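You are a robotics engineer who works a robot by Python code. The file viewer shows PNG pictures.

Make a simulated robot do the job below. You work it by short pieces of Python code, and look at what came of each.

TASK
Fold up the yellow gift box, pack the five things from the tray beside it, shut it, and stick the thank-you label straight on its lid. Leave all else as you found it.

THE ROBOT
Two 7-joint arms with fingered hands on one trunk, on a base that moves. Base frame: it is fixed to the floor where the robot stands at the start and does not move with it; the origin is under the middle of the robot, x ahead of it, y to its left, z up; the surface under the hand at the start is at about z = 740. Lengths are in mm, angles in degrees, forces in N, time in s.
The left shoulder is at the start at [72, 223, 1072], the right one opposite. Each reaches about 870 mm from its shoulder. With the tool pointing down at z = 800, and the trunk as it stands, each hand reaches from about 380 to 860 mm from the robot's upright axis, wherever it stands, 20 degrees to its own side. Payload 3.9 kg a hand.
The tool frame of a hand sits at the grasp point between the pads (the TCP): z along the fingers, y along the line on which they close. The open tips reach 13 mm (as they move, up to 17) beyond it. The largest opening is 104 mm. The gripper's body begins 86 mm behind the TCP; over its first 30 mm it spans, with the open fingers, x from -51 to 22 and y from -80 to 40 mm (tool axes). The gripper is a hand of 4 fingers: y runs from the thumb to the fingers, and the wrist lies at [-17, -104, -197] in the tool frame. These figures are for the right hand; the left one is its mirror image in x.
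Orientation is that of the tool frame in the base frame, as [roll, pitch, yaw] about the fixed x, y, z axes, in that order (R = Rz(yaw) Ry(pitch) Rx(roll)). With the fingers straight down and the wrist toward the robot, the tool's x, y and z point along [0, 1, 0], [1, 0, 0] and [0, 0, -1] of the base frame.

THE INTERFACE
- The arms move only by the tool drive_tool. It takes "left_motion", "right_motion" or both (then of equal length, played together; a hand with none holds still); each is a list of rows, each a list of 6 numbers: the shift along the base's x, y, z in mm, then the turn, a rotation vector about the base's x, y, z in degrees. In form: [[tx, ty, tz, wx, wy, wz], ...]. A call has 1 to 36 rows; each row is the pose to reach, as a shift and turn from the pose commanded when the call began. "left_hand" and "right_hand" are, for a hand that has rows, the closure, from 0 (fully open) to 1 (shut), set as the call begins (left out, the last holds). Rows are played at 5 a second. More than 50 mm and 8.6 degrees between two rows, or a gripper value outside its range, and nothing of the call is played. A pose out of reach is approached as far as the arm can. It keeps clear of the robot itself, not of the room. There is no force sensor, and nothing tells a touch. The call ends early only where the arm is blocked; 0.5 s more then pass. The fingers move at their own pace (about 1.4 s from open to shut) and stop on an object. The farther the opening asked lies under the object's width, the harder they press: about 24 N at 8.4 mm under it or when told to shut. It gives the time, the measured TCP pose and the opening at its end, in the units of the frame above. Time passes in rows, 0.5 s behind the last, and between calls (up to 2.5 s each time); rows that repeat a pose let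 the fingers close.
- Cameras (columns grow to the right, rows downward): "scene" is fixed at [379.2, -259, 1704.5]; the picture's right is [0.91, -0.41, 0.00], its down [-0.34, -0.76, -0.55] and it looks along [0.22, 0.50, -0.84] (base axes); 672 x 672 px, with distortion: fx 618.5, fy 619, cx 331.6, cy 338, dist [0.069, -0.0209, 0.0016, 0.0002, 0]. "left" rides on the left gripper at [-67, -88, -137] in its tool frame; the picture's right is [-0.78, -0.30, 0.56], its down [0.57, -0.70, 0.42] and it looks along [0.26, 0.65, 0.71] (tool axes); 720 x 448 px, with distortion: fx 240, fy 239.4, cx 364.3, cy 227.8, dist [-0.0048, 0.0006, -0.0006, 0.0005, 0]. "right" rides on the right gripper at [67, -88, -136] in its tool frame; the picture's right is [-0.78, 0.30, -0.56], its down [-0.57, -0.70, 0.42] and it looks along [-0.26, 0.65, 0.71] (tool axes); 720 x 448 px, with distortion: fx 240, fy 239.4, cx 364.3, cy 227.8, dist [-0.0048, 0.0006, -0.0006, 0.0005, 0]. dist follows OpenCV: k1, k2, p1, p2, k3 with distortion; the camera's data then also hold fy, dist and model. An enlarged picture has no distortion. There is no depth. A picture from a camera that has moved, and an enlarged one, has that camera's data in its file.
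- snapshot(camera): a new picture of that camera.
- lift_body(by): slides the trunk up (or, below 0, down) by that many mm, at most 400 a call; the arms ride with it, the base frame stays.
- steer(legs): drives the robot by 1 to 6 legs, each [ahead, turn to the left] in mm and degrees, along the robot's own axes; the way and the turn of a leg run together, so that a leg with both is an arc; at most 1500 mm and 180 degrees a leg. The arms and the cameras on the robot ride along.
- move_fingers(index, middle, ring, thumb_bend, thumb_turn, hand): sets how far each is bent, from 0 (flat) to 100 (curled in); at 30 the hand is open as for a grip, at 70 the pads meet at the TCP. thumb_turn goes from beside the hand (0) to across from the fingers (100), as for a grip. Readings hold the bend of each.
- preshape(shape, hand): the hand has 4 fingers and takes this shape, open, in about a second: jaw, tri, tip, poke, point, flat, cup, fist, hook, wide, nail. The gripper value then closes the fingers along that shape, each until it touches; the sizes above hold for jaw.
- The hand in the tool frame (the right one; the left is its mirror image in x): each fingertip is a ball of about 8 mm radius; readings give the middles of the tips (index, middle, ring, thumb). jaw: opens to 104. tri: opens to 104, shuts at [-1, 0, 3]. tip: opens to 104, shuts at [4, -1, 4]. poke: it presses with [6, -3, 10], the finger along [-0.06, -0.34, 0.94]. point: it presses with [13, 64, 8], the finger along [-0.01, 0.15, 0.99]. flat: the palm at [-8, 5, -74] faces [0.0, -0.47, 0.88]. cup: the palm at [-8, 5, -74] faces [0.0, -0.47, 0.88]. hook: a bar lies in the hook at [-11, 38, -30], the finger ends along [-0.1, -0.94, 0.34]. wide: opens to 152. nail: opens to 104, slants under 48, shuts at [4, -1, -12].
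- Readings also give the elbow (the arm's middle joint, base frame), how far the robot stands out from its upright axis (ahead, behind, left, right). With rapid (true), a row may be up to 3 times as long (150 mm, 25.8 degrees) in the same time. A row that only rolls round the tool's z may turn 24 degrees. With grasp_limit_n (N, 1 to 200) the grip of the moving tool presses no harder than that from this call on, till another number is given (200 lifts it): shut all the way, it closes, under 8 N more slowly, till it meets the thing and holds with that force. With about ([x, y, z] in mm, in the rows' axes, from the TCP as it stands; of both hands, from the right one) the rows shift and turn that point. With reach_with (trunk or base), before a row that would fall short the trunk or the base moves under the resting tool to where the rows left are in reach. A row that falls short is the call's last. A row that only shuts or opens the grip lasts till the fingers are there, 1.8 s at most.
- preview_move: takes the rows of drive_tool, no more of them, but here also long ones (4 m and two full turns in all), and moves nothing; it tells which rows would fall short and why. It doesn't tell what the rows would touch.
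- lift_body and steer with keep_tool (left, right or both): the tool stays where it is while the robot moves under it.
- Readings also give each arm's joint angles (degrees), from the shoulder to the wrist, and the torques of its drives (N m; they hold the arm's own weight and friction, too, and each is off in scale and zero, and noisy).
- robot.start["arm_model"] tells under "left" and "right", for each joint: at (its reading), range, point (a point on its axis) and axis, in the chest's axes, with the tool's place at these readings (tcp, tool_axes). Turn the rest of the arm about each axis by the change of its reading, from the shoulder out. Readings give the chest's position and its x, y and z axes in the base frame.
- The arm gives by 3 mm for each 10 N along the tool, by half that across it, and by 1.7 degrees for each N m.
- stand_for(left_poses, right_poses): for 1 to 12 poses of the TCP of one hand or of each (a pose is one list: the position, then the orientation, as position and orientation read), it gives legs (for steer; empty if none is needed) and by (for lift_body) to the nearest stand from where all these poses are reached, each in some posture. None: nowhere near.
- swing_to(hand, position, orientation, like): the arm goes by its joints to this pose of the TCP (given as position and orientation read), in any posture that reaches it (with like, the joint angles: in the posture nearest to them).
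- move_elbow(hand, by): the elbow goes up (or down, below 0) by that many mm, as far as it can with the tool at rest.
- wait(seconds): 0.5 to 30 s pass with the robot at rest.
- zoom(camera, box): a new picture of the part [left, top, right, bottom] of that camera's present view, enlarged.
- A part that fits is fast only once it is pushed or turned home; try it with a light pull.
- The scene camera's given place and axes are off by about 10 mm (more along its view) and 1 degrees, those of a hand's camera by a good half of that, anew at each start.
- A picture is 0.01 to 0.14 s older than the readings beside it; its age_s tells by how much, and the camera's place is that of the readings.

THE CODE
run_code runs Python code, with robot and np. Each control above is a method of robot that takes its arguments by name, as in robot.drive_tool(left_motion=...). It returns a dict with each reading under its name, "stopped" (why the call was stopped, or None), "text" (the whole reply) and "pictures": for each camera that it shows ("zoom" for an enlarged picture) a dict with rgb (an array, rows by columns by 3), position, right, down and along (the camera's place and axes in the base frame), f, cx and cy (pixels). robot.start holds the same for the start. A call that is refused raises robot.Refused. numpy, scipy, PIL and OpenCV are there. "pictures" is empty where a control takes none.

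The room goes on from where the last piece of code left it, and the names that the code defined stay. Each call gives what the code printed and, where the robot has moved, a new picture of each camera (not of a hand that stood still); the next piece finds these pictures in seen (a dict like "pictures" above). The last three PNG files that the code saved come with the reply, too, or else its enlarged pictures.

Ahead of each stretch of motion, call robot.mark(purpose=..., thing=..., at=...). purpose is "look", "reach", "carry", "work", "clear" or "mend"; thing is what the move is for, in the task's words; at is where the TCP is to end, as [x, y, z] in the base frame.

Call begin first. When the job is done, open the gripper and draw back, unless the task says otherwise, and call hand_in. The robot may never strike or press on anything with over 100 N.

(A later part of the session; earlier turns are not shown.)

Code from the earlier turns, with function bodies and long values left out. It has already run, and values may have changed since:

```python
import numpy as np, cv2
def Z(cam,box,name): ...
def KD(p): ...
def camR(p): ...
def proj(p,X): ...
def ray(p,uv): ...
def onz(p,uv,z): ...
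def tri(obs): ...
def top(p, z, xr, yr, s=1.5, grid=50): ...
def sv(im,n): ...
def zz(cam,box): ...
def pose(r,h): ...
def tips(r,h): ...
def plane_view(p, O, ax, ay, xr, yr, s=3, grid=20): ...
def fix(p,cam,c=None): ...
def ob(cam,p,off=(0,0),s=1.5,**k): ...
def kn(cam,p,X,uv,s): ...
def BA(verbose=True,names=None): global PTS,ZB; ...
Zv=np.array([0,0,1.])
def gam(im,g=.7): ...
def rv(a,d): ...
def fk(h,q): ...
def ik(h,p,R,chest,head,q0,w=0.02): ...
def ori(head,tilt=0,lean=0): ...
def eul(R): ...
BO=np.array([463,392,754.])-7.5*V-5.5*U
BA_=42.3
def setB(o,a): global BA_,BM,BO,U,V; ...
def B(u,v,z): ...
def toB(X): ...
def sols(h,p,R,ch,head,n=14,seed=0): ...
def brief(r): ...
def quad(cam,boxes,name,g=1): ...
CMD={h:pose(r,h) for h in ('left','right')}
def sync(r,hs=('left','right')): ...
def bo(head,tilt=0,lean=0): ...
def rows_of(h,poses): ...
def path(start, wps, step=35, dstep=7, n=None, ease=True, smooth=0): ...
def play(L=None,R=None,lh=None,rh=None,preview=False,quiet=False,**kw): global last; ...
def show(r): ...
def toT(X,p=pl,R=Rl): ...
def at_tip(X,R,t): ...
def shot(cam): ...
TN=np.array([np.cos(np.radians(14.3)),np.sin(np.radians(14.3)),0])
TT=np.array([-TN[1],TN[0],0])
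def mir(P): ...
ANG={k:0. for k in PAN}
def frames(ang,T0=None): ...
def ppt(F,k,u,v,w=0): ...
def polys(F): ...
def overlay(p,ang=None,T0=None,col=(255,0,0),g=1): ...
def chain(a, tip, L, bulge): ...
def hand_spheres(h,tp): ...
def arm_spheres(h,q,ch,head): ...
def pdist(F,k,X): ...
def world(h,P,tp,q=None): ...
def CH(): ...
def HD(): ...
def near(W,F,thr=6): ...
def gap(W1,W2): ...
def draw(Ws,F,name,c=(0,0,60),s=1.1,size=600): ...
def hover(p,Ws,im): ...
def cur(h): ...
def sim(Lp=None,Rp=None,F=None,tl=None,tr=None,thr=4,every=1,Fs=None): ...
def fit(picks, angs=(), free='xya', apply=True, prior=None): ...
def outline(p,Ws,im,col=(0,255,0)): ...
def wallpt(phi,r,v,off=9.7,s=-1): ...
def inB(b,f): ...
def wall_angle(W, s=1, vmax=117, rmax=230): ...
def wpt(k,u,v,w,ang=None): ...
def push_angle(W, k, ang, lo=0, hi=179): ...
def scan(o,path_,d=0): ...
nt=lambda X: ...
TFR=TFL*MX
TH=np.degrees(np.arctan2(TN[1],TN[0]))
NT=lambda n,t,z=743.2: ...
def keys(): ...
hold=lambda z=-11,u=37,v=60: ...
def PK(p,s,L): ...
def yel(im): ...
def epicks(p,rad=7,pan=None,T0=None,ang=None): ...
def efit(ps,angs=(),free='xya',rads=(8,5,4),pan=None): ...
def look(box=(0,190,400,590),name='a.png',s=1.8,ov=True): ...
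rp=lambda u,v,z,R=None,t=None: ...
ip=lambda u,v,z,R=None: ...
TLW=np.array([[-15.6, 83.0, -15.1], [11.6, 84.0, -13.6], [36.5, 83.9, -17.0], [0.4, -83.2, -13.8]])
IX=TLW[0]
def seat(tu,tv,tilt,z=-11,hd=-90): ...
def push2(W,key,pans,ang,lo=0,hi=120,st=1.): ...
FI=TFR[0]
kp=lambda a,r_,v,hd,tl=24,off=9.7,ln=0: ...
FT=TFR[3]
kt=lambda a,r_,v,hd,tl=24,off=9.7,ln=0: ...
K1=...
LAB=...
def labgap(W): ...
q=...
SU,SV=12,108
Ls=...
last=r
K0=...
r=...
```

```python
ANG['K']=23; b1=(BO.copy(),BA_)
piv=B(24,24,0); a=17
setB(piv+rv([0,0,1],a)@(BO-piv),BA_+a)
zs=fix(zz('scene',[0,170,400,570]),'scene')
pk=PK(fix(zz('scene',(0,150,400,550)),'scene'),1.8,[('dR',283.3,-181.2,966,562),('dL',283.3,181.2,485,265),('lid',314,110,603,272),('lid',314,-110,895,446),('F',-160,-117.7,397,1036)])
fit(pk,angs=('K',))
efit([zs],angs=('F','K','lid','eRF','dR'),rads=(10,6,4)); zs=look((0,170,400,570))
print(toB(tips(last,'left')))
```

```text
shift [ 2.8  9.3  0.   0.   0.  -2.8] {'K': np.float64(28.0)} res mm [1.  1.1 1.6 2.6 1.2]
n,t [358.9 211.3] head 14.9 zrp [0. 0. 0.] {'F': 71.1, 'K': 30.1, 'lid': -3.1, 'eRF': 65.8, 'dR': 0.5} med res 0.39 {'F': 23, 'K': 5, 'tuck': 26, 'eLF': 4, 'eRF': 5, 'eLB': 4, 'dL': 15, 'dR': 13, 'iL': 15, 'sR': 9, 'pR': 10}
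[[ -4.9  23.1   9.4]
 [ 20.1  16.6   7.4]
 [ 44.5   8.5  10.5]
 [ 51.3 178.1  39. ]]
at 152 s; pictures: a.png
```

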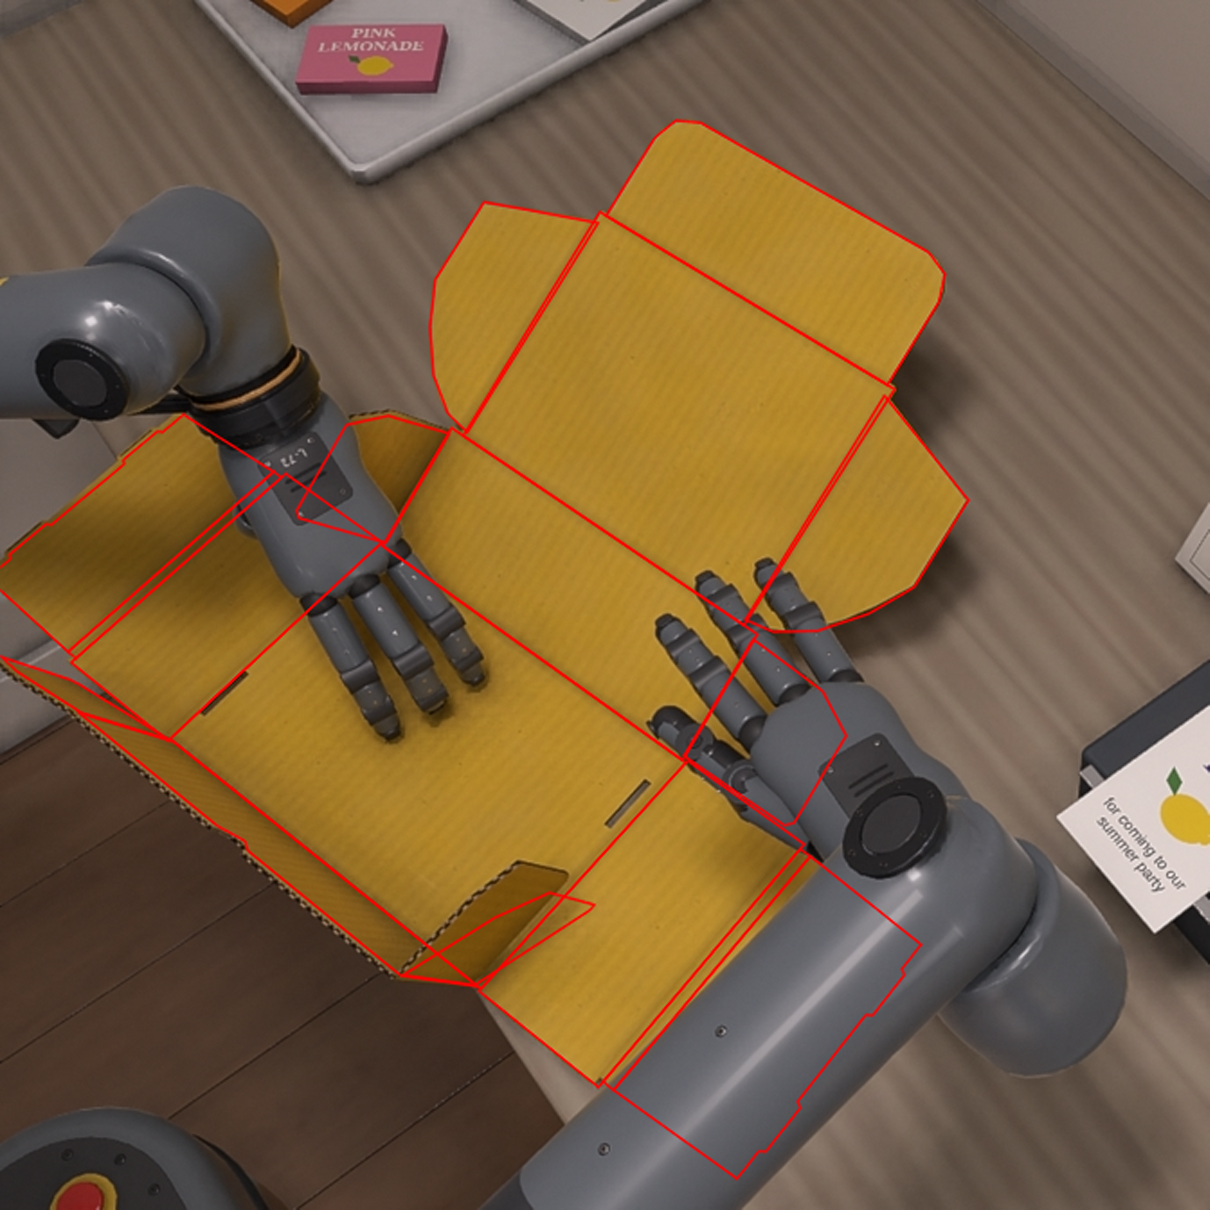

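```python
ANG.update(eRF=82,F=72,dR=0,lid=-1,K=29,eLB=80)
Rr=ori(TH-84.7+2,0,4)
a0=at_tip(B(-18,-2,13),ori(TH-88,-9,0),IX)
a05=at_tip(B(-45,-60,12),ori(TH-85,0,3),IX)
a1=at_tip(B(-69,-100,10.5),Rr,IX)
pts=[B(-74,-100,10.5)]
for k in range(47):
    hd=14.9-k*0.22-20
    pts.append(pts[-1]-TN*np.cos(np.radians(hd))-TT*np.sin(np.radians(hd)))
print(nt(pts[0]),nt(pts[-1]))
Lq=path(CMD['left'],[a0,a05,a1],step=28,smooth=.3); n1=len(Lq)
Lq+=path(Lq[-1],[at_tip(x,Rr,IX) for x in (pts[0],pts[24],pts[-1])],step=11)
B5=(NT(337,208),TH+4)
prelid=inB(B5,lambda:at_tip(B(165,-240,92),bo(52,6),FI))
Rq=path(CMD['right'],[prelid],step=25)
W=sim(Lq[:n1],Rq,tl=TLW,tr=np.array(last['right_fingertips']),thr=5); print(labgap(W['right']))
play(Lq,Rq,preview=True)
```

```text
(313, 96) (267, 104)
0 gap (159.9, 'ringP', 'idxT')  L {'base/idxT': -0.2, 'base/midT': -2.5, 'base/ringT': 0.2, 'table/idxT': 1.8, 'table/midT': -0.5, 'table/ringT': 2.2} R {}
1 gap (156.7, 'ringP', 'idxT')  L {'base/idxT': 4.8, 'base/midT': 3.3} R {}
2 gap (158.3, 'ringP', 'idxT')  L {'base/idxT': 4.8, 'base/midT': 3.9} R {}
3 gap (161.2, 'ringM', 'idxT')  L {'base/idxT': 4.5, 'base/midT': 4.1} R {}
4 gap (164.9, 'ringM', 'idxT')  L {'base/idxT': 3.8, 'base/midT': 3.9, 'base/thT': 3.3} R {}
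5 gap (169.1, 'ringM', 'thT')  L {'base/idxT': 3.1, 'base/midT': 3.4, 'base/thT': 2.8, 'table/thT': 4.8} R {}
6 gap (174.0, 'ringM', 'thT')  L {'base/idxT': 2.8, 'base/midT': 3.2, 'base/thT': 2.5, 'table/idxT': 4.8, 'table/thT': 4.5} R {}
7 gap (179.4, 'ringM', 'thT')  L {'base/idxT': 2.8, 'base/midT': 3.2, 'base/thT': 2.5, 'table/idxT': 4.8, 'table/thT': 4.5} R {}
q {'left': array([ 22.2,  22. , -44.7, 106.2,  46.6, -69.4, -30.5]), 'right': array([ 23.9,  40.6,  -4.1,  81.8,  74.2, -75.6, -50.1])}
20
every row is in reach
left fingertips at the last pose, as now bent (base frame): [[232.0, 168.0, 753.0], [257.0, 177.0, 754.0], [281.0, 186.0, 759.0], [185.0, 329.0, 754.0]]
right fingertips at the last pose, as now bent (base frame): [[506.0, 110.0, 834.0], [536.0, 110.0, 830.0], [559.0, 92.0, 834.0], [470.0, 79.0, 853.0]]
at 152 s; pictures: scene
```

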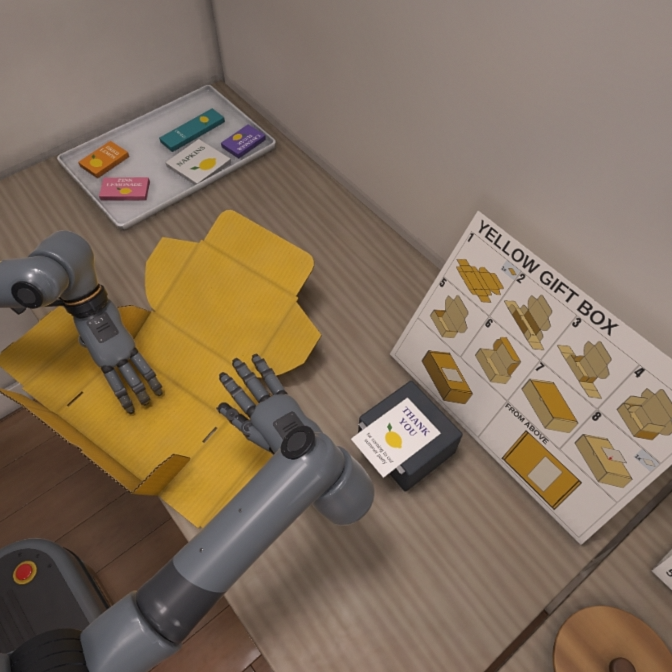

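```python
robot.mark(purpose='mend',thing='yellow gift box',at=Lq[-1][0].round().tolist())
r=play(Lq)
r=robot.move_fingers(thumb_bend=0,thumb_turn=96,hand='right'); last=r; print(r['right_fingertips'],r['right_bend'])
setB(*B5)
zs=fix(zz('scene',[0,190,400,590]),'scene'); efit([zs],angs=('K','lid'),rads=(16,10,6,4),pan=['tuck','dL','dR','iL','sR','iR','sL']); efit([zs],angs=('F','K','lid'),rads=(5,4)); zs=look()
```

```text
t=155.5 stopped=None base=[-190.6, 167.4, 15.5] chest=[-192.5, 168.6, 1141.8]
 left B[-90.9  -0.3  -3.3] w=151.9 bend=[14.0, 16.0, 12.0, 0.0, 96.0] q=[15, 26, -47, 117, 42, -70, -27] elbow=[-117.0, 525.8, 886.4]
 right B[  75.1 -207.5   79.7] w=0.0 bend=[0.0, 0.0, 0.0, 70.0, 0.0] q=[36, 31, -6, 67, 92, -87, -74] elbow=[161.2, -91.6, 965.4]
   left err [-1.8 -0.2  0.2] [ 0.1 -0.  -0.2] tips [[-117.1, -79.0, 10.6], [-92.1, -84.4, 10.6], [-67.4, -88.2, 16.1], [-81.0, 83.3, 10.5]]
   right err [-1.3 -0.5 -0.8] [-0.1 -0.1 -0.1] tips [[85.9, -128.9, 139.8], [116.3, -128.8, 140.2], [139.0, -147.0, 141.1], [46.9, -163.1, 145.1]]
[[15.9, 94.2, -21.7], [-11.3, 105.1, -19.6], [-38.9, 97.1, -24.1], [65.5, -71.0, -24.6]] [0.0, 0.0, 0.0, 0.0, 52.0]
n,t [332.3 197.1] head 6.7 zrp [0. 0. 0.] {'K': 36.6, 'lid': -8.9} med res 0.70 {'tuck': 26, 'dL': 14, 'dR': 5, 'iL': 5, 'sR': 17}
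n,t [332.  197.4] head 6.7 zrp [0. 0. 0.] {'F': 71.0, 'K': 35.8, 'lid': -8.2} med res 0.72 {'F': 16, 'K': 3, 'tuck': 26, 'eLF': 6, 'eLB': 1, 'eRB': 2, 'dL': 14, 'dR': 5, 'pL': 1, 'iL': 5, 'sR': 17}
at 157 s; pictures: scene, right, left, a.png
```

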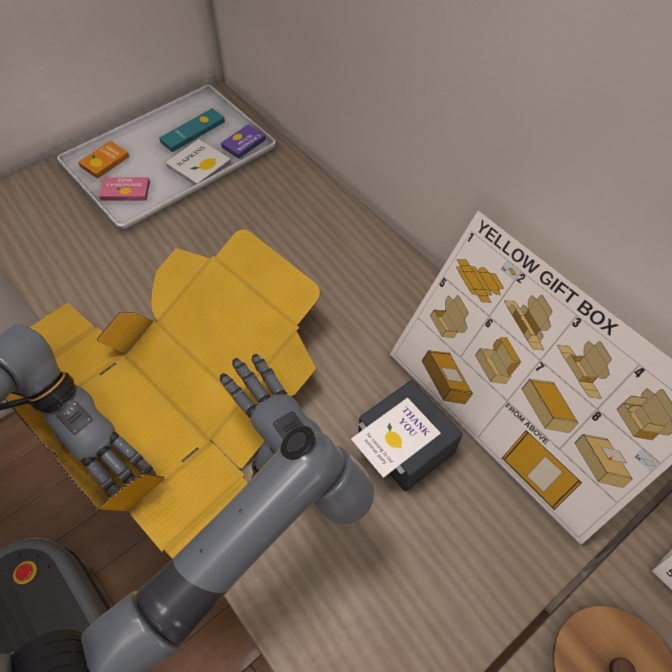

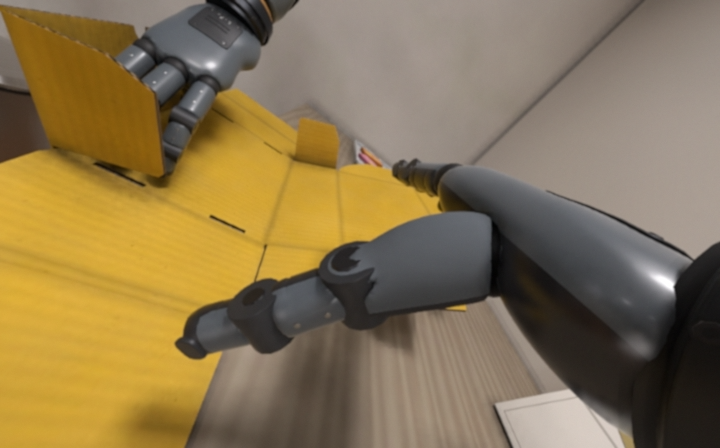

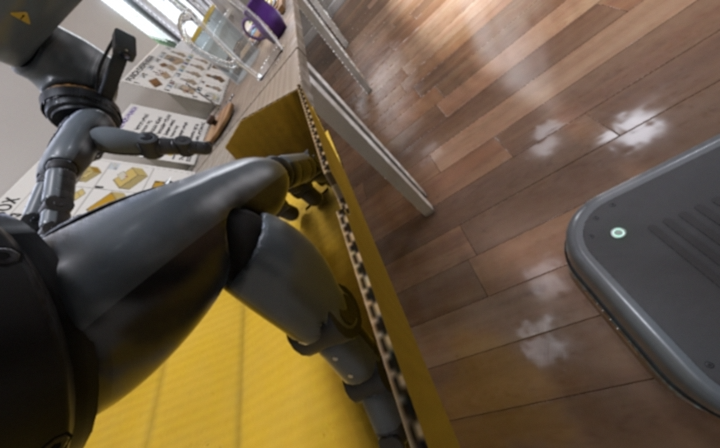

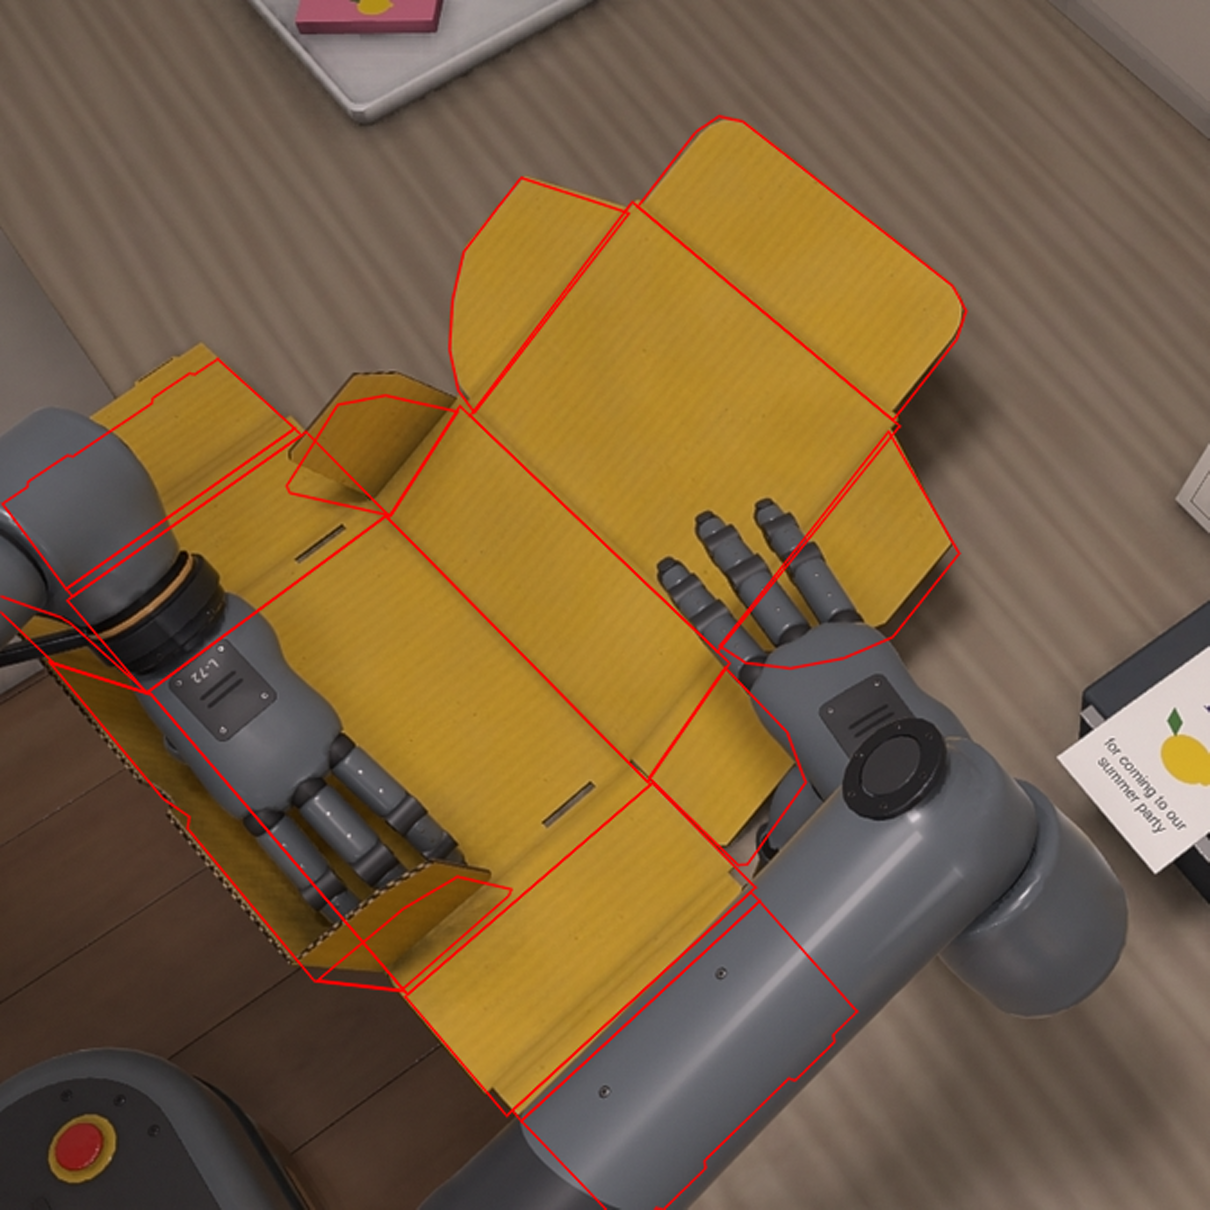

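```python
ANG.update(K=28,lid=-1.5)
fit(PK(zs,1.8,[('iL',73.2,287.5,203,343),('dL',283.3,181.2,521,177),('dR',283.3,-181.2,954,544),('F',-160,-117.7,293,962),('sR',-80.4,-203,497,1093),('sR',80.4,-120,636,764),('eLB',141.5,192.2,353,375),('eRF',-141.5,-192.2,489,870)]),angs=('K','F','eLB','eRF'))
efit([zs],angs=('F','K'),rads=(5,4)); zs=look()
pr=shot('right'); sv(cv2.resize(overlay(pr),None,fx=1.6,fy=1.6),'b.png')
```

```text
shift [ 0.5 13.6  0.   0.   0.   0.4] {'K': np.float64(25.6), 'F': np.float64(71.7), 'eLB': np.float64(81.8), 'eRF': np.float64(74.1)} res mm [ 2.5  2.6  2.5  4.5  2.1  0.4  1.4 16.6]
n,t [329.8 212.8] head 6.6 zrp [0. 0. 0.] {'F': 71.3, 'K': 26.2} med res 0.70 {'F': 25, 'K': 3, 'tuck': 26, 'eLF': 3, 'eRF': 6, 'eLB': 7, 'eRB': 6, 'dL': 15, 'dR': 9, 'sL': 2, 'iL': 11, 'sR': 8}
at 157 s; pictures: a.png, b.png
```

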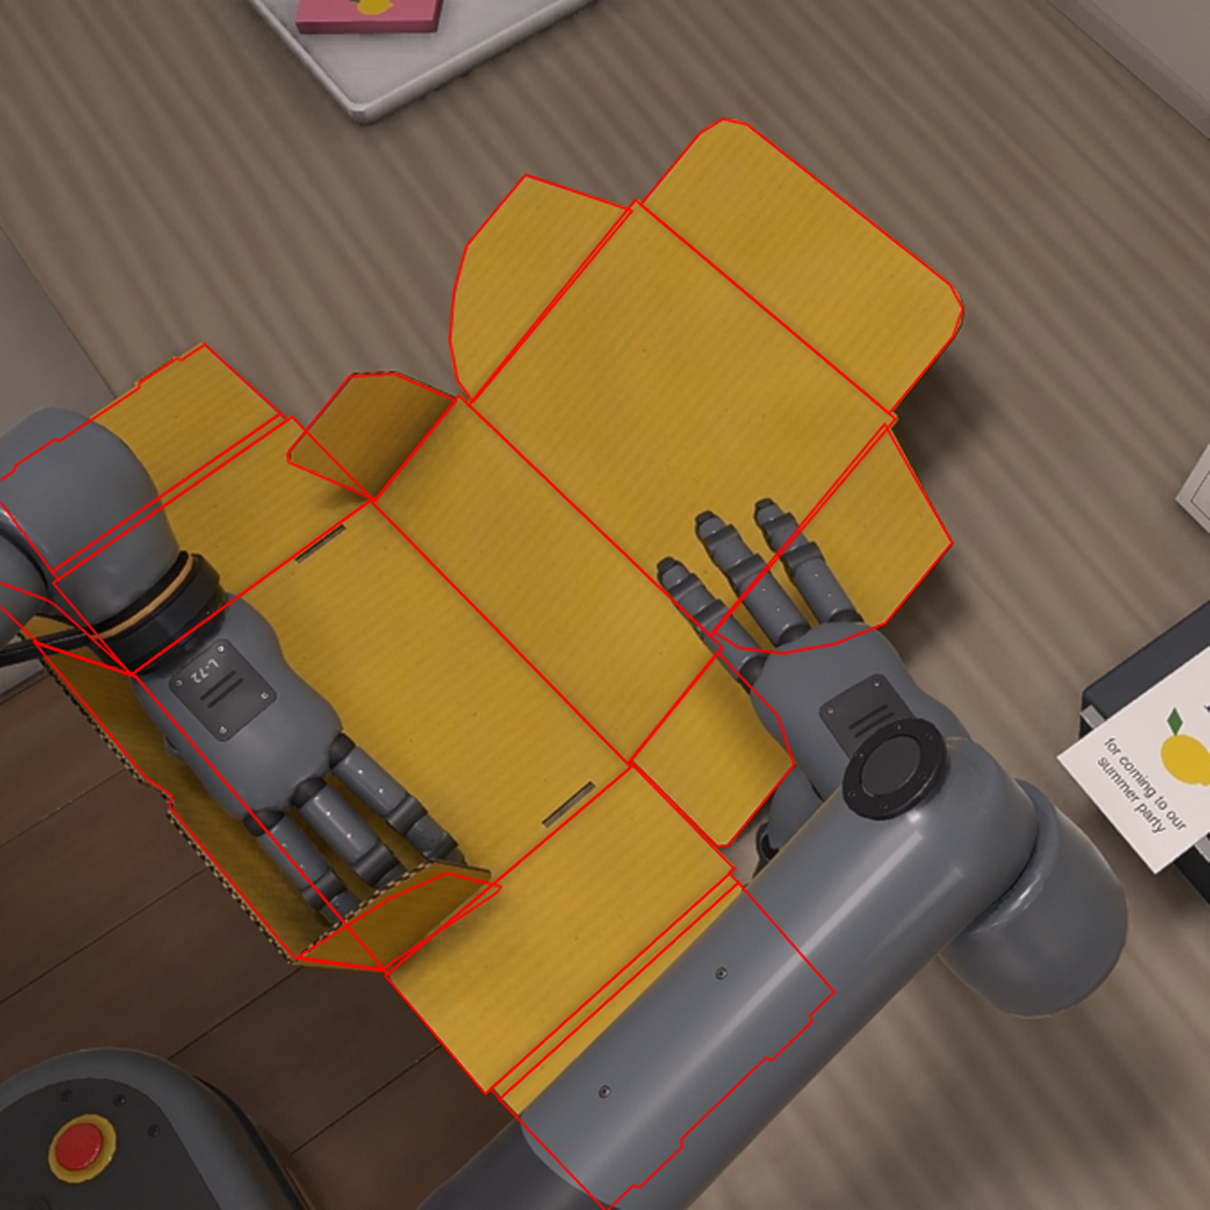

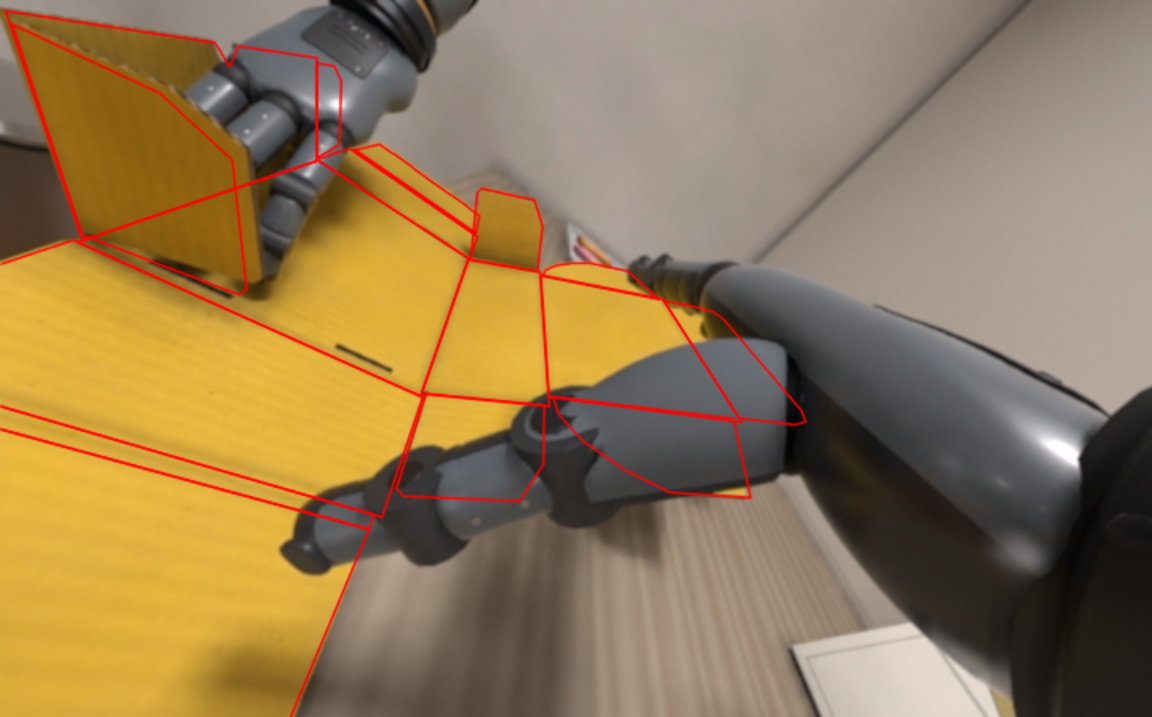

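```python
ANG['eRF']=82
s_=robot.snapshot(camera='right'); print(s_['text'])
print(last['text'])
```

```text
taken
time_s: 157.4
left_position: [216.3, 248.9, 739.6]
left_orientation: [-179.9, -4.0, 21.4]
left_width: 150.7
left_shape: wide
left_bend: [14.0, 16.0, 12.0, 0.0, 96.0]
left_fingertips: [[-14.7, 83.4, -14.1], [11.2, 83.5, -13.3], [36.5, 83.9, -17.0], [-0.5, -84.2, -13.7]]
left_joint angles: [14.8, 25.5, -46.8, 116.5, 41.9, -70.1, -27.3]
left_joint torques: [9.23, -1.19, 4.84, 6.94, -0.4, 0.47, 0.04]
left_elbow: [-117.0, 525.8, 886.4]
right_position: [462.6, 148.1, 823.8]
right_orientation: [156.1, 0.1, -171.2]
right_width: 157.3
right_shape: fingers
right_bend: [0.0, 0.0, 0.0, 0.0, 52.0]
right_fingertips: [[15.9, 94.2, -21.7], [-11.3, 105.1, -19.6], [-38.9, 97.1, -24.1], [65.5, -71.0, -24.6]]
right_joint angles: [36.0, 30.7, -5.6, 67.8, 91.6, -87.2, -74.1]
right_joint torques: [17.83, 8.22, 5.21, 7.11, 0.54, 0.2, 0.14]
right_elbow: [159.5, -94.1, 964.6]
trunk travel left (down, up): [-595.0, 345.0]
robot x, y, heading: [-190.6, 167.4, 15.5]
stands out: [684.0, 244.0, 397.0, 417.0]
chest position: [-192.6, 168.7, 1141.8]
chest axes: [[0.964, 0.2659, -0.0001], [-0.2659, 0.964, 0.0], [0.0001, 0.0, 1.0]]
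at 157 s; pictures: none, as the robot has not moved
```

```python
TF2=np.array(last['right_fingertips']); FI=TF2[0]; XC=FI-35*np.array([0,.78,.62])
TF3=TF2.copy(); TF3[3]=[0,-84.6,-15]
kc=lambda a,hd,tl,off=13,r_=172,v=-181: at_tip(wallpt(a,r_,v,off,s=1),bo(hd,tl),XC)
P1_=kc(26.2,47,4,17); ax=P1_[1]@np.array([0,.78,.62])
K0=path(CMD['right'],[(P1_[0]-ax*85+Zv*8,bo(50,6)),(P1_[0]-ax*45,P1_[1]),P1_],step=28,smooth=.4)
K1=path(K0[-1],[kc(32,49,6),kc(42,56,10),kc(54,66,15,12),kc(66,76,19,11),kc(77,84,22,11),kc(87,88,24,11)],step=22,smooth=.6)
q=np.array(last['right_joint angles'])
for i,P in enumerate(K0+K1):
    q,e=ik('right',P[0],P[1],CH(),HD(),q); Wr=world('right',P,TF2,q); W3=world('right',P,TF3,q)
    a=push2(Wr,'K',['K','lid','dR','eRB','tuck'],ANG,lo=15,hi=100) if i>=len(K0)-3 else None
    F_=frames({**ANG,'K':max(26.2,a[0]+1) if a else 26.2})
    print(i,'e%.0f'%e,q.round(),toB(P[0]+P[1]@FI).round(),a,{**near(Wr,F_,9),**near(W3,F_,9)}, 'lab',min(labgap(Wr),labgap(W3)))
```

```text
0 e0 [ 35.  31.  -6.  69.  90. -86. -72.] [ 141. -126.  136.] None {} lab 94
1 e0 [ 35.  32.  -6.  71.  87. -83. -68.] [ 152. -138.  130.] None {} lab 94
2 e0 [ 34.  34.  -7.  73.  84. -80. -63.] [ 167. -155.  123.] None {} lab 92
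3 e0 [ 33.  35.  -7.  74.  79. -78. -57.] [ 182. -173.  115.] None {} lab 82
4 e0 [ 33.  36.  -8.  75.  75. -76. -52.] [ 196. -193.  107.] None {} lab 66
5 e0 [ 33.  36. -10.  75.  70. -73. -47.] [ 211. -205.   96.] None {} lab 46
6 e0 [ 35.  34. -13.  71.  67. -71. -46.] [ 227. -194.   76.] None {'dR/idxT': 5.3} lab 40
7 e0 [ 38.  31. -15.  66.  66. -68. -46.] [ 243. -179.   59.] (27.0, 'dR', 'idxM', [248.0, -189.0]) {'dR/idxM': 1.9, 'dR/idxT': 1.9} lab 37
8 e0 [ 40.  29. -16.  61.  65. -66. -47.] [ 254. -166.   47.] (26.0, 'dR', 'idxM', [250.0, -188.0]) {'dR/idxP': 0.8, 'dR/idxM': 0.0} lab 34
9 e0 [ 42.  27. -17.  58.  65. -65. -48.] [ 260. -160.   41.] (27.0, 'dR', 'idxP', [250.0, -188.0]) {'dR/idxP': 1.9, 'dR/idxM': 4.4} lab 32
10 e0 [ 41.  28. -16.  60.  66. -65. -48.] [ 256. -159.   50.] (30.0, 'dR', 'idxP', [250.0, -189.0]) {'dR/idxP': 2.0, 'dR/idxM': 4.2} lab 38
11 e0 [ 40.  29. -14.  63.  69. -68. -51.] [ 247. -158.   67.] (35.0, 'dR', 'idxP', [251.0, -189.0]) {'dR/idxP': 0.1, 'dR/idxM': 1.2} lab 49
12 e0 [ 40.  30. -12.  63.  74. -71. -57.] [ 232. -155.   88.] (43.0, 'dR', 'idxP', [252.0, -189.0]) {'dR/idxP': 1.6, 'dR/idxM': 2.5} lab 57
13 e0 [ 41.  31. -10.  61.  78. -76. -63.] [ 216. -153.  105.] (49.0, 'dR', 'idxP', [252.0, -186.0]) {'dR/idxP': 0.2, 'dR/idxM': 0.2} lab 58
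14 e0 [ 42.  31.  -8.  60.  83. -81. -69.] [ 198. -151.  121.] (56.0, 'dR', 'idxP', [253.0, -186.0]) {'dR/idxP': 1.0, 'dR/idxM': 1.0} lab 61
15 e0 [ 44.  32.  -7.  58.  86. -86. -74.] [ 177. -150.  134.] (63.0, 'dR', 'idxP', [253.0, -186.0]) {'dR/idxP': 1.4, 'dR/idxM': 1.4} lab 65
16 e0 [ 44.  32.  -6.  57.  89. -91. -78.] [ 154. -148.  146.] (70.0, 'dR', 'idxM', [252.0, -181.0]) {'dR/idxP': 0.7, 'dR/idxM': 0.7, 'dR/idxT': 5.7} lab 71
17 e0 [ 44.  32.  -6.  57.  92. -96. -80.] [ 128. -148.  156.] (78.0, 'dR', 'idxM', [252.0, -181.0]) {'dR/idxP': 1.7, 'dR/idxM': 1.0, 'dR/idxT': 3.4} lab 81
18 e0 [ 41.  33.  -5.  61.  94. -98. -80.] [ 110. -147.  160.] (84.0, 'dR', 'idxM', [252.0, -181.0]) {'dR/idxP': 2.5, 'dR/idxM': 1.5, 'dR/idxT': 2.5} lab 93
19 e0 [ 40.  33.  -4.  63.  95. -99. -80.] [ 100. -147.  162.] (87.0, 'dR', 'idxM', [253.0, -181.0]) {'dR/idxP': 2.9, 'dR/idxM': 1.7, 'dR/idxT': 2.0} lab 99
at 157 s; pictures: none, as the robot has not moved
```

```python
SU,SV=15,108
P1_=kc(26.2,47,3,24)
K0=path(CMD['right'],[(P1_[0]-ax*85+Zv*10,bo(50,5)),(P1_[0]-ax*45,P1_[1]),P1_],step=28,smooth=.4)
Ls=path(CMD['left'],[seat(SU-30,SV-55,-6,9,-90),seat(SU,SV,-12,4)],step=30,smooth=.5)+[seat(SU,SV,-12,-5),seat(SU,SV,-12,-12.5)]
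W=sim(Ls,K0,tl=TLW,tr=TF3,thr=4)
robot.mark(purpose='mend',thing='back wall and lid of the gift box',at=K0[-1][0].round().tolist())
r=play(Ls,K0); print(r['right_bend'])
zs=look()
```

```text
0 gap (169.3, 'ringP', 'idxT')  L {} R {}
1 gap (175.5, 'ringP', 'idxT')  L {} R {}
2 gap (190.2, 'ringM', 'idxT')  L {} R {}
3 gap (211.4, 'ringM', 'idxT')  L {} R {}
4 gap (239.8, 'ringM', 'idxT')  L {} R {}
5 gap (264.5, 'ringM', 'idxT')  L {} R {}
6 gap (266.1, 'ringM', 'idxT')  L {} R {}
7 gap (264.5, 'ringM', 'idxT')  L {'base/idxT': 3.2, 'base/midT': 0.4, 'base/ringT': 2.8, 'table/midT': 2.4} R {'dR/idxM': 3.2, 'dR/idxT': 3.2}
8 gap (263.6, 'ringM', 'idxT')  L {'base/idxT': -4.3, 'base/midT': -7.1, 'base/ringT': -4.7, 'table/idxT': -2.3, 'table/midT': -5.1, 'table/ringT': -2.7} R {'dR/idxP': 2.7, 'dR/idxM': 2.7}
9 gap (263.1, 'ringM', 'idxT')  L {'base/idxT': -4.3, 'base/midT': -7.1, 'base/ringT': -4.7, 'table/idxT': -2.3, 'table/midT': -5.1, 'table/ringT': -2.7} R {'dR/idxP': 2.6}
q {'left': array([ 22.9,  34.7, -35.7, 108. ,  59.2, -83.6, -35.8]), 'right': array([ 43.3,  26.9, -17.6,  55.3,  64.8, -64.2, -48.6])}
t=160.7 stopped=None base=[-190.6, 167.4, 15.5] chest=[-194.2, 168.6, 1142.8]
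 left B[ 14.6 110.   10.2] w=151.1 bend=[14.0, 16.0, 12.0, 0.0, 96.0] q=[23, 36, -35, 109, 61, -82, -36] elbow=[-91.1, 579.0, 928.1]
 right B[ 212.3 -240.5    8.9] w=159.2 bend=[0.0, 0.0, 0.0, 7.0, 91.0] q=[44, 27, -18, 54, 65, -64, -49] elbow=[183.6, -52.9, 983.2]
   left err [-1.1  1.   5. ] [-1.7 -0.6  0.1] tips [[-0.1, 25.4, 9.6], [25.8, 25.5, 8.0], [51.2, 24.4, 10.9], [14.8, 190.4, 38.7]]
   right err [ 0.7 -1.4  1.3] [-0.1  0.2 -0.1] tips [[265.0, -161.4, 35.9], [291.6, -172.2, 33.6], [306.1, -197.0, 37.6], [153.4, -292.7, 13.0]]
[0.0, 0.0, 0.0, 7.0, 91.0]
at 161 s; pictures: scene, right, left, a.png
```

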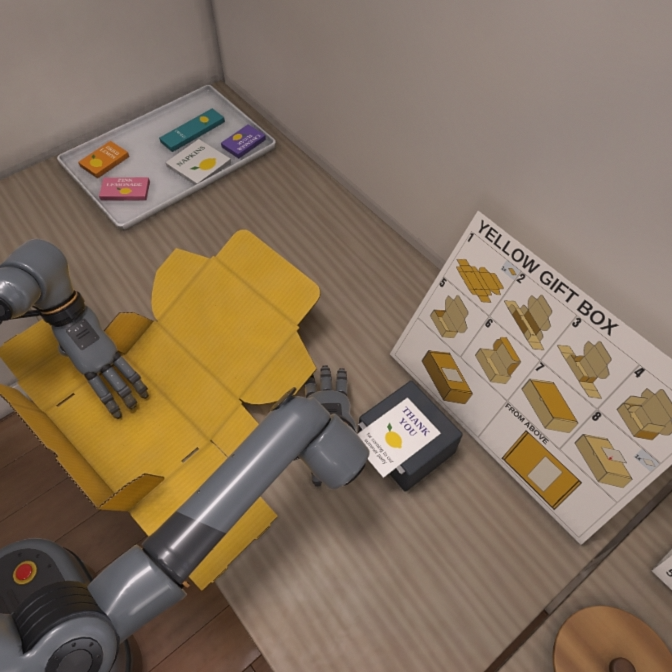

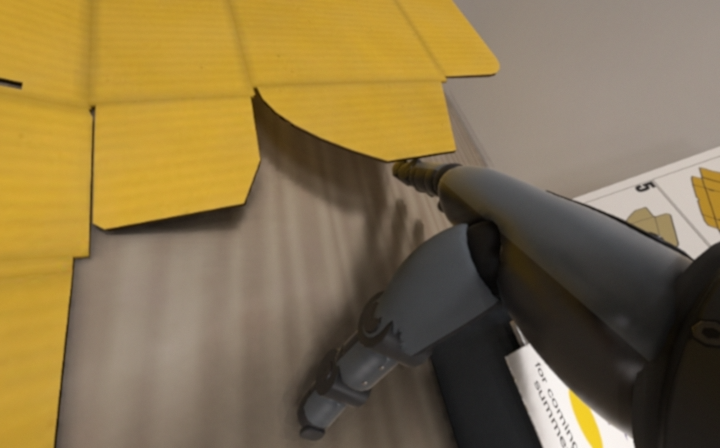

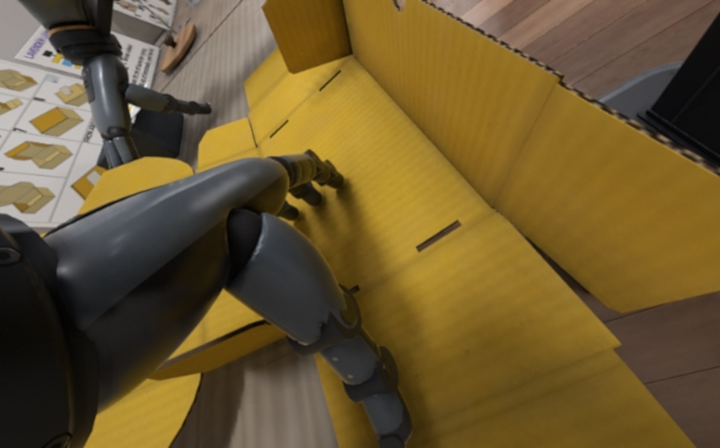

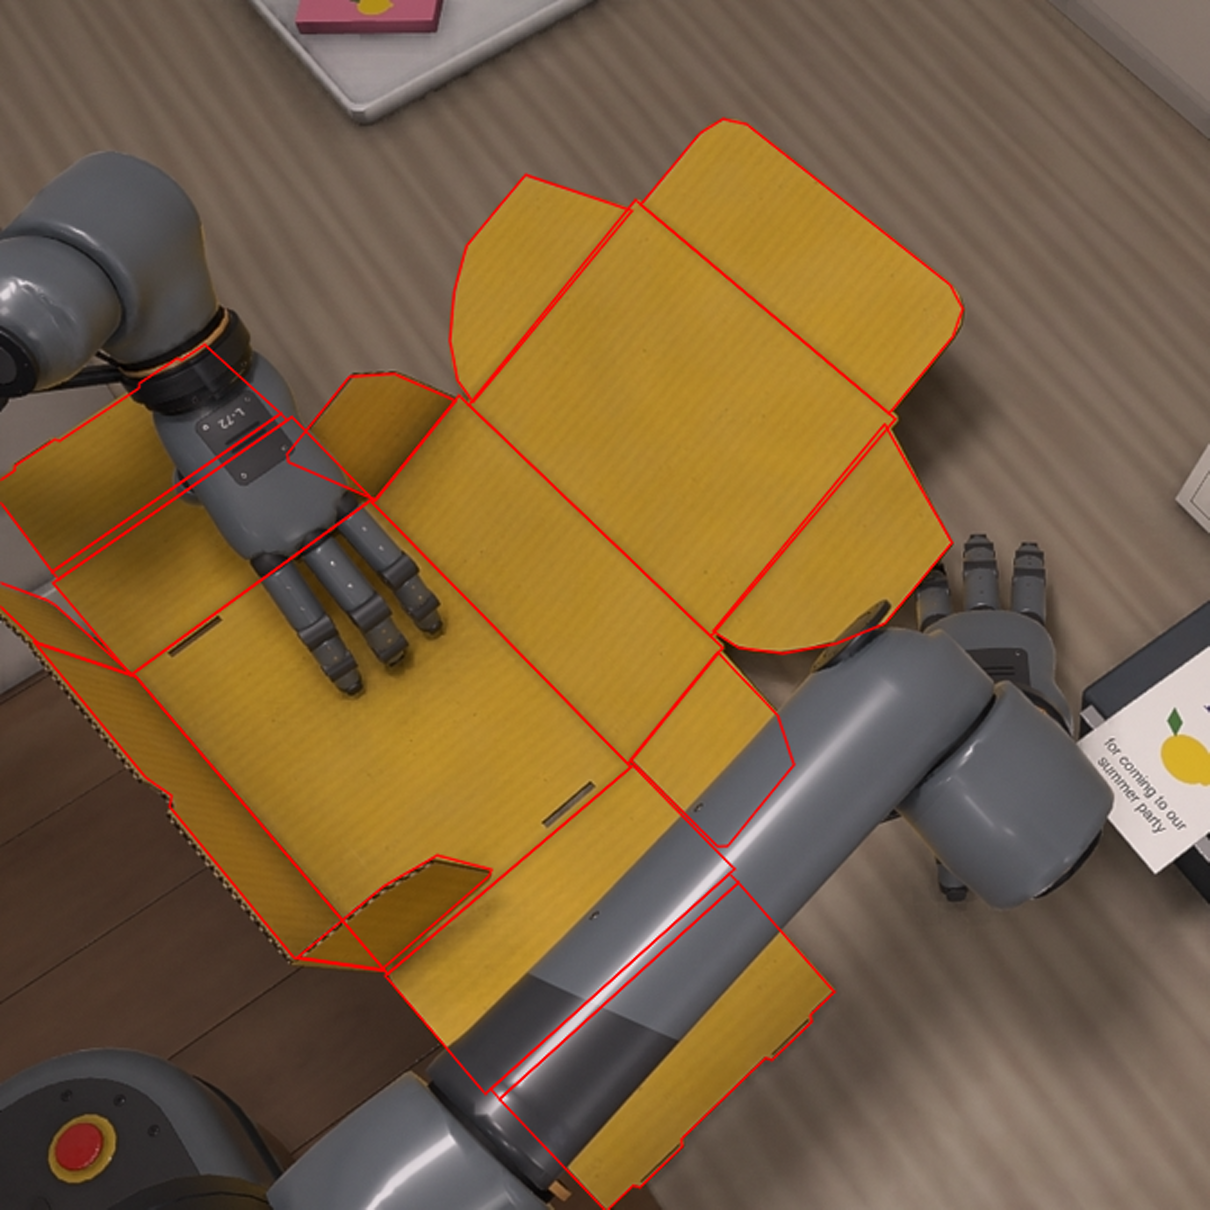

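```python
K1=path(CMD['right'],[kc(32,50,6,13,170,-177),kc(42,57,10,13,170,-175),kc(54,67,15,12,170,-174),kc(66,77,19,11,170,-174),kc(77,84,22,11,170,-175),kc(87,88,24,10,170,-175)],step=22,smooth=.6)
robot.mark(purpose='work',thing='back wall and lid of the gift box',at=K1[-1][0].round().tolist())
r=play(None,K1); ANG['K']=87
zs=look((0,150,400,550)); pl=shot('left'); sv(cv2.resize(overlay(pl),None,fx=1.6,fy=1.6),'b.png')
```

```text
t=163.1 stopped=None base=[-190.6, 167.4, 15.5] chest=[-193.9, 168.6, 1142.8]
 left B[ 14.5 109.9  10.1] w=151.1 bend=[14.0, 16.0, 12.0, 0.0, 96.0] q=[23, 36, -35, 109, 61, -82, -36] elbow=[-93.0, 580.3, 929.8]
 right B[ 113.4 -218.2  102. ] w=158.9 bend=[0.0, 0.0, 0.0, 7.0, 91.0] q=[40, 33, -5, 63, 95, -98, -79] elbow=[174.4, -93.5, 982.6]
   left err [-1.1  0.9  4.9] [-1.7 -0.6  0.1] tips [[-0.1, 25.3, 9.5], [25.8, 25.4, 7.9], [51.2, 24.3, 10.8], [14.8, 190.3, 38.6]]
   right err [ 1.2  0.8 -0.4] [-0.3  0.  -0.3] tips [[100.4, -141.1, 159.5], [128.2, -130.4, 162.2], [155.4, -140.6, 163.1], [103.1, -292.5, 77.8]]
at 163 s; pictures: scene, right, a.png, b.png
```

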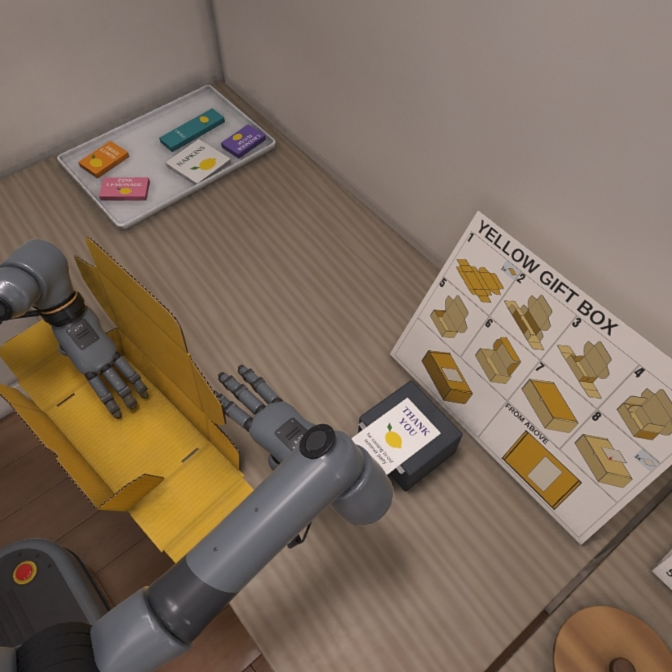

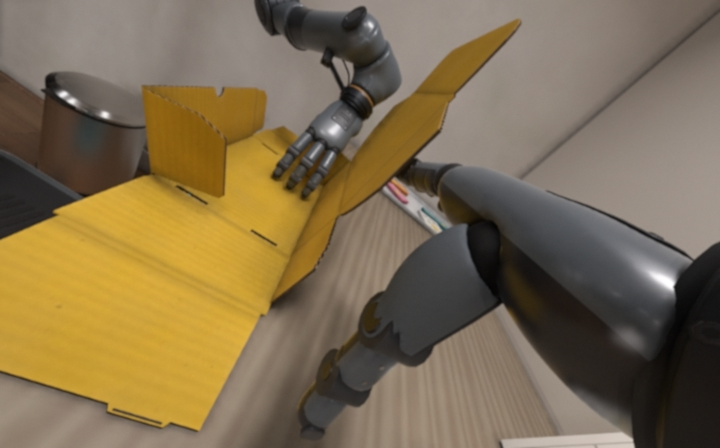

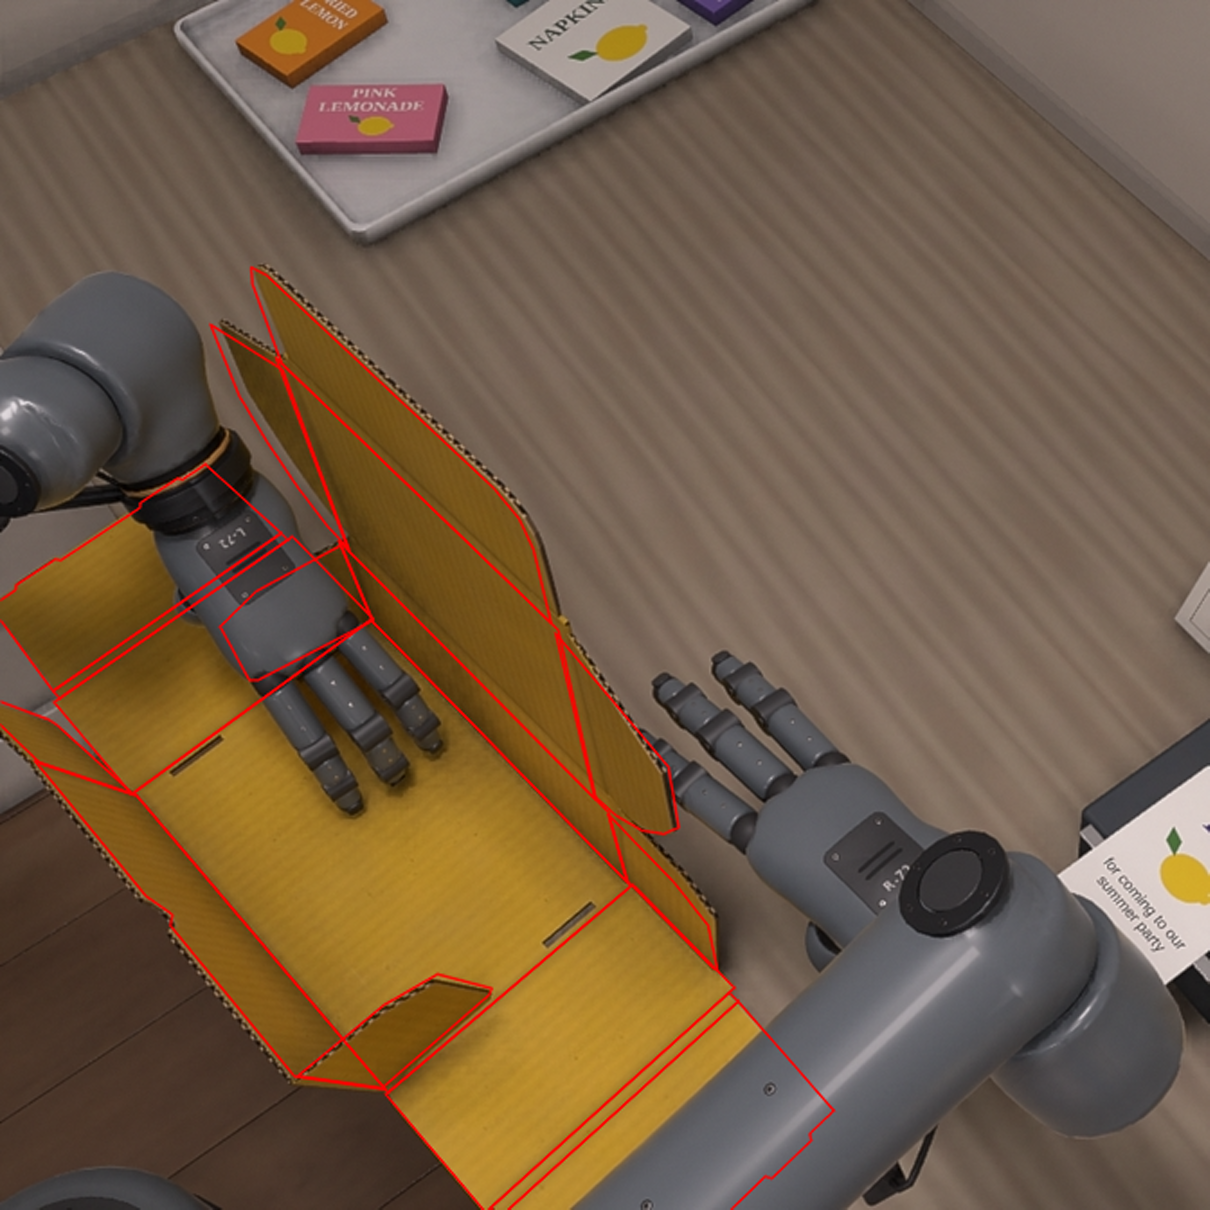

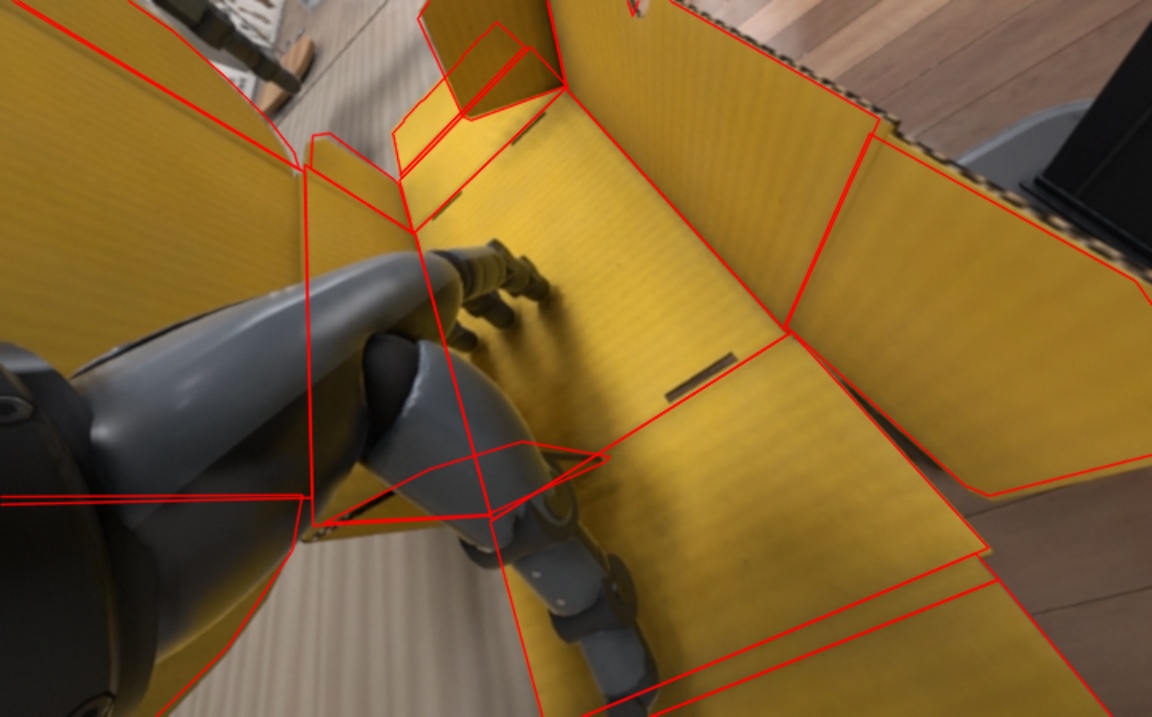

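```python
Ls=path(CMD['left'],[seat(SU,SV,0,-12)],n=6); Ls=[CMD['left']]+Ls
Rp=path(CMD['right'],[kc(89.5,88,24,9,170,-175)],n=2)
robot.mark(purpose='work',thing='left-back ear of the gift box',at=Ls[-1][0].round().tolist())
r=play(Ls,Rp); ANG['K']=89; print(r['left_joint torques'])
zs=fix(zz('scene',(0,150,400,550)),'scene'); pr=fix(zz('right',[100,0,560,448]),'right'); efit([zs,pr],angs=('K','lid','F'),rads=(6,4))
zl=fix(zz('left',[150,200,450,400]),'left'); sv(np.vstack([gam(zl['rgb'],.6),overlay(zl,g=.6)]),'b.png')
zr=fix(zz('right',[250,70,400,220]),'right'); sv(np.hstack([gam(zr['rgb'],.7),overlay(zr,g=.7)]),'a.png')
```

```text
t=165.0 stopped=None base=[-190.6, 167.4, 15.5] chest=[-193.8, 168.4, 1142.8]
 left B[ 15.8 107.3  -7.4] w=151.2 bend=[14.0, 15.0, 12.0, 0.0, 96.0] q=[17, 36, -30, 107, 68, -75, -46] elbow=[-118.5, 576.9, 917.6]
 right B[ 103.8 -217.3  103.5] w=158.8 bend=[0.0, 0.0, 0.0, 7.0, 91.0] q=[38, 33, -4, 67, 96, -98, -78] elbow=[167.0, -102.3, 974.6]
   left err [ 0.8 -0.7  4.6] [-0.8 -0.4 -0.2] tips [[1.2, 24.1, 8.3], [26.6, 23.6, 7.5], [52.5, 23.5, 9.6], [16.8, 191.2, 6.2]]
   right err [-0.   1.7  0.4] [ 0.   0.1 -0.3] tips [[90.8, -140.0, 163.2], [118.7, -129.8, 164.1], [145.9, -140.0, 164.9], [93.4, -291.5, 79.0]]
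[8.35, 3.9, 3.55, 3.77, -0.45, -0.01, 0.03]
n,t [328.5 212.6] head 5.9 zrp [0. 0. 0.] {'K': 85.1, 'lid': 3.9, 'F': 71.4} med res 1.09 {'F': 43, 'lid': 17, 'tuck': 44, 'eLF': 11, 'eRF': 9, 'eLB': 2, 'eRB': 14, 'dL': 27, 'dR': 8, 'sL': 2, 'iL': 16, 'sR': 11, 'iR': 11, 'K': 2}
at 165 s; pictures: scene, right, left, b.png, a.png
```

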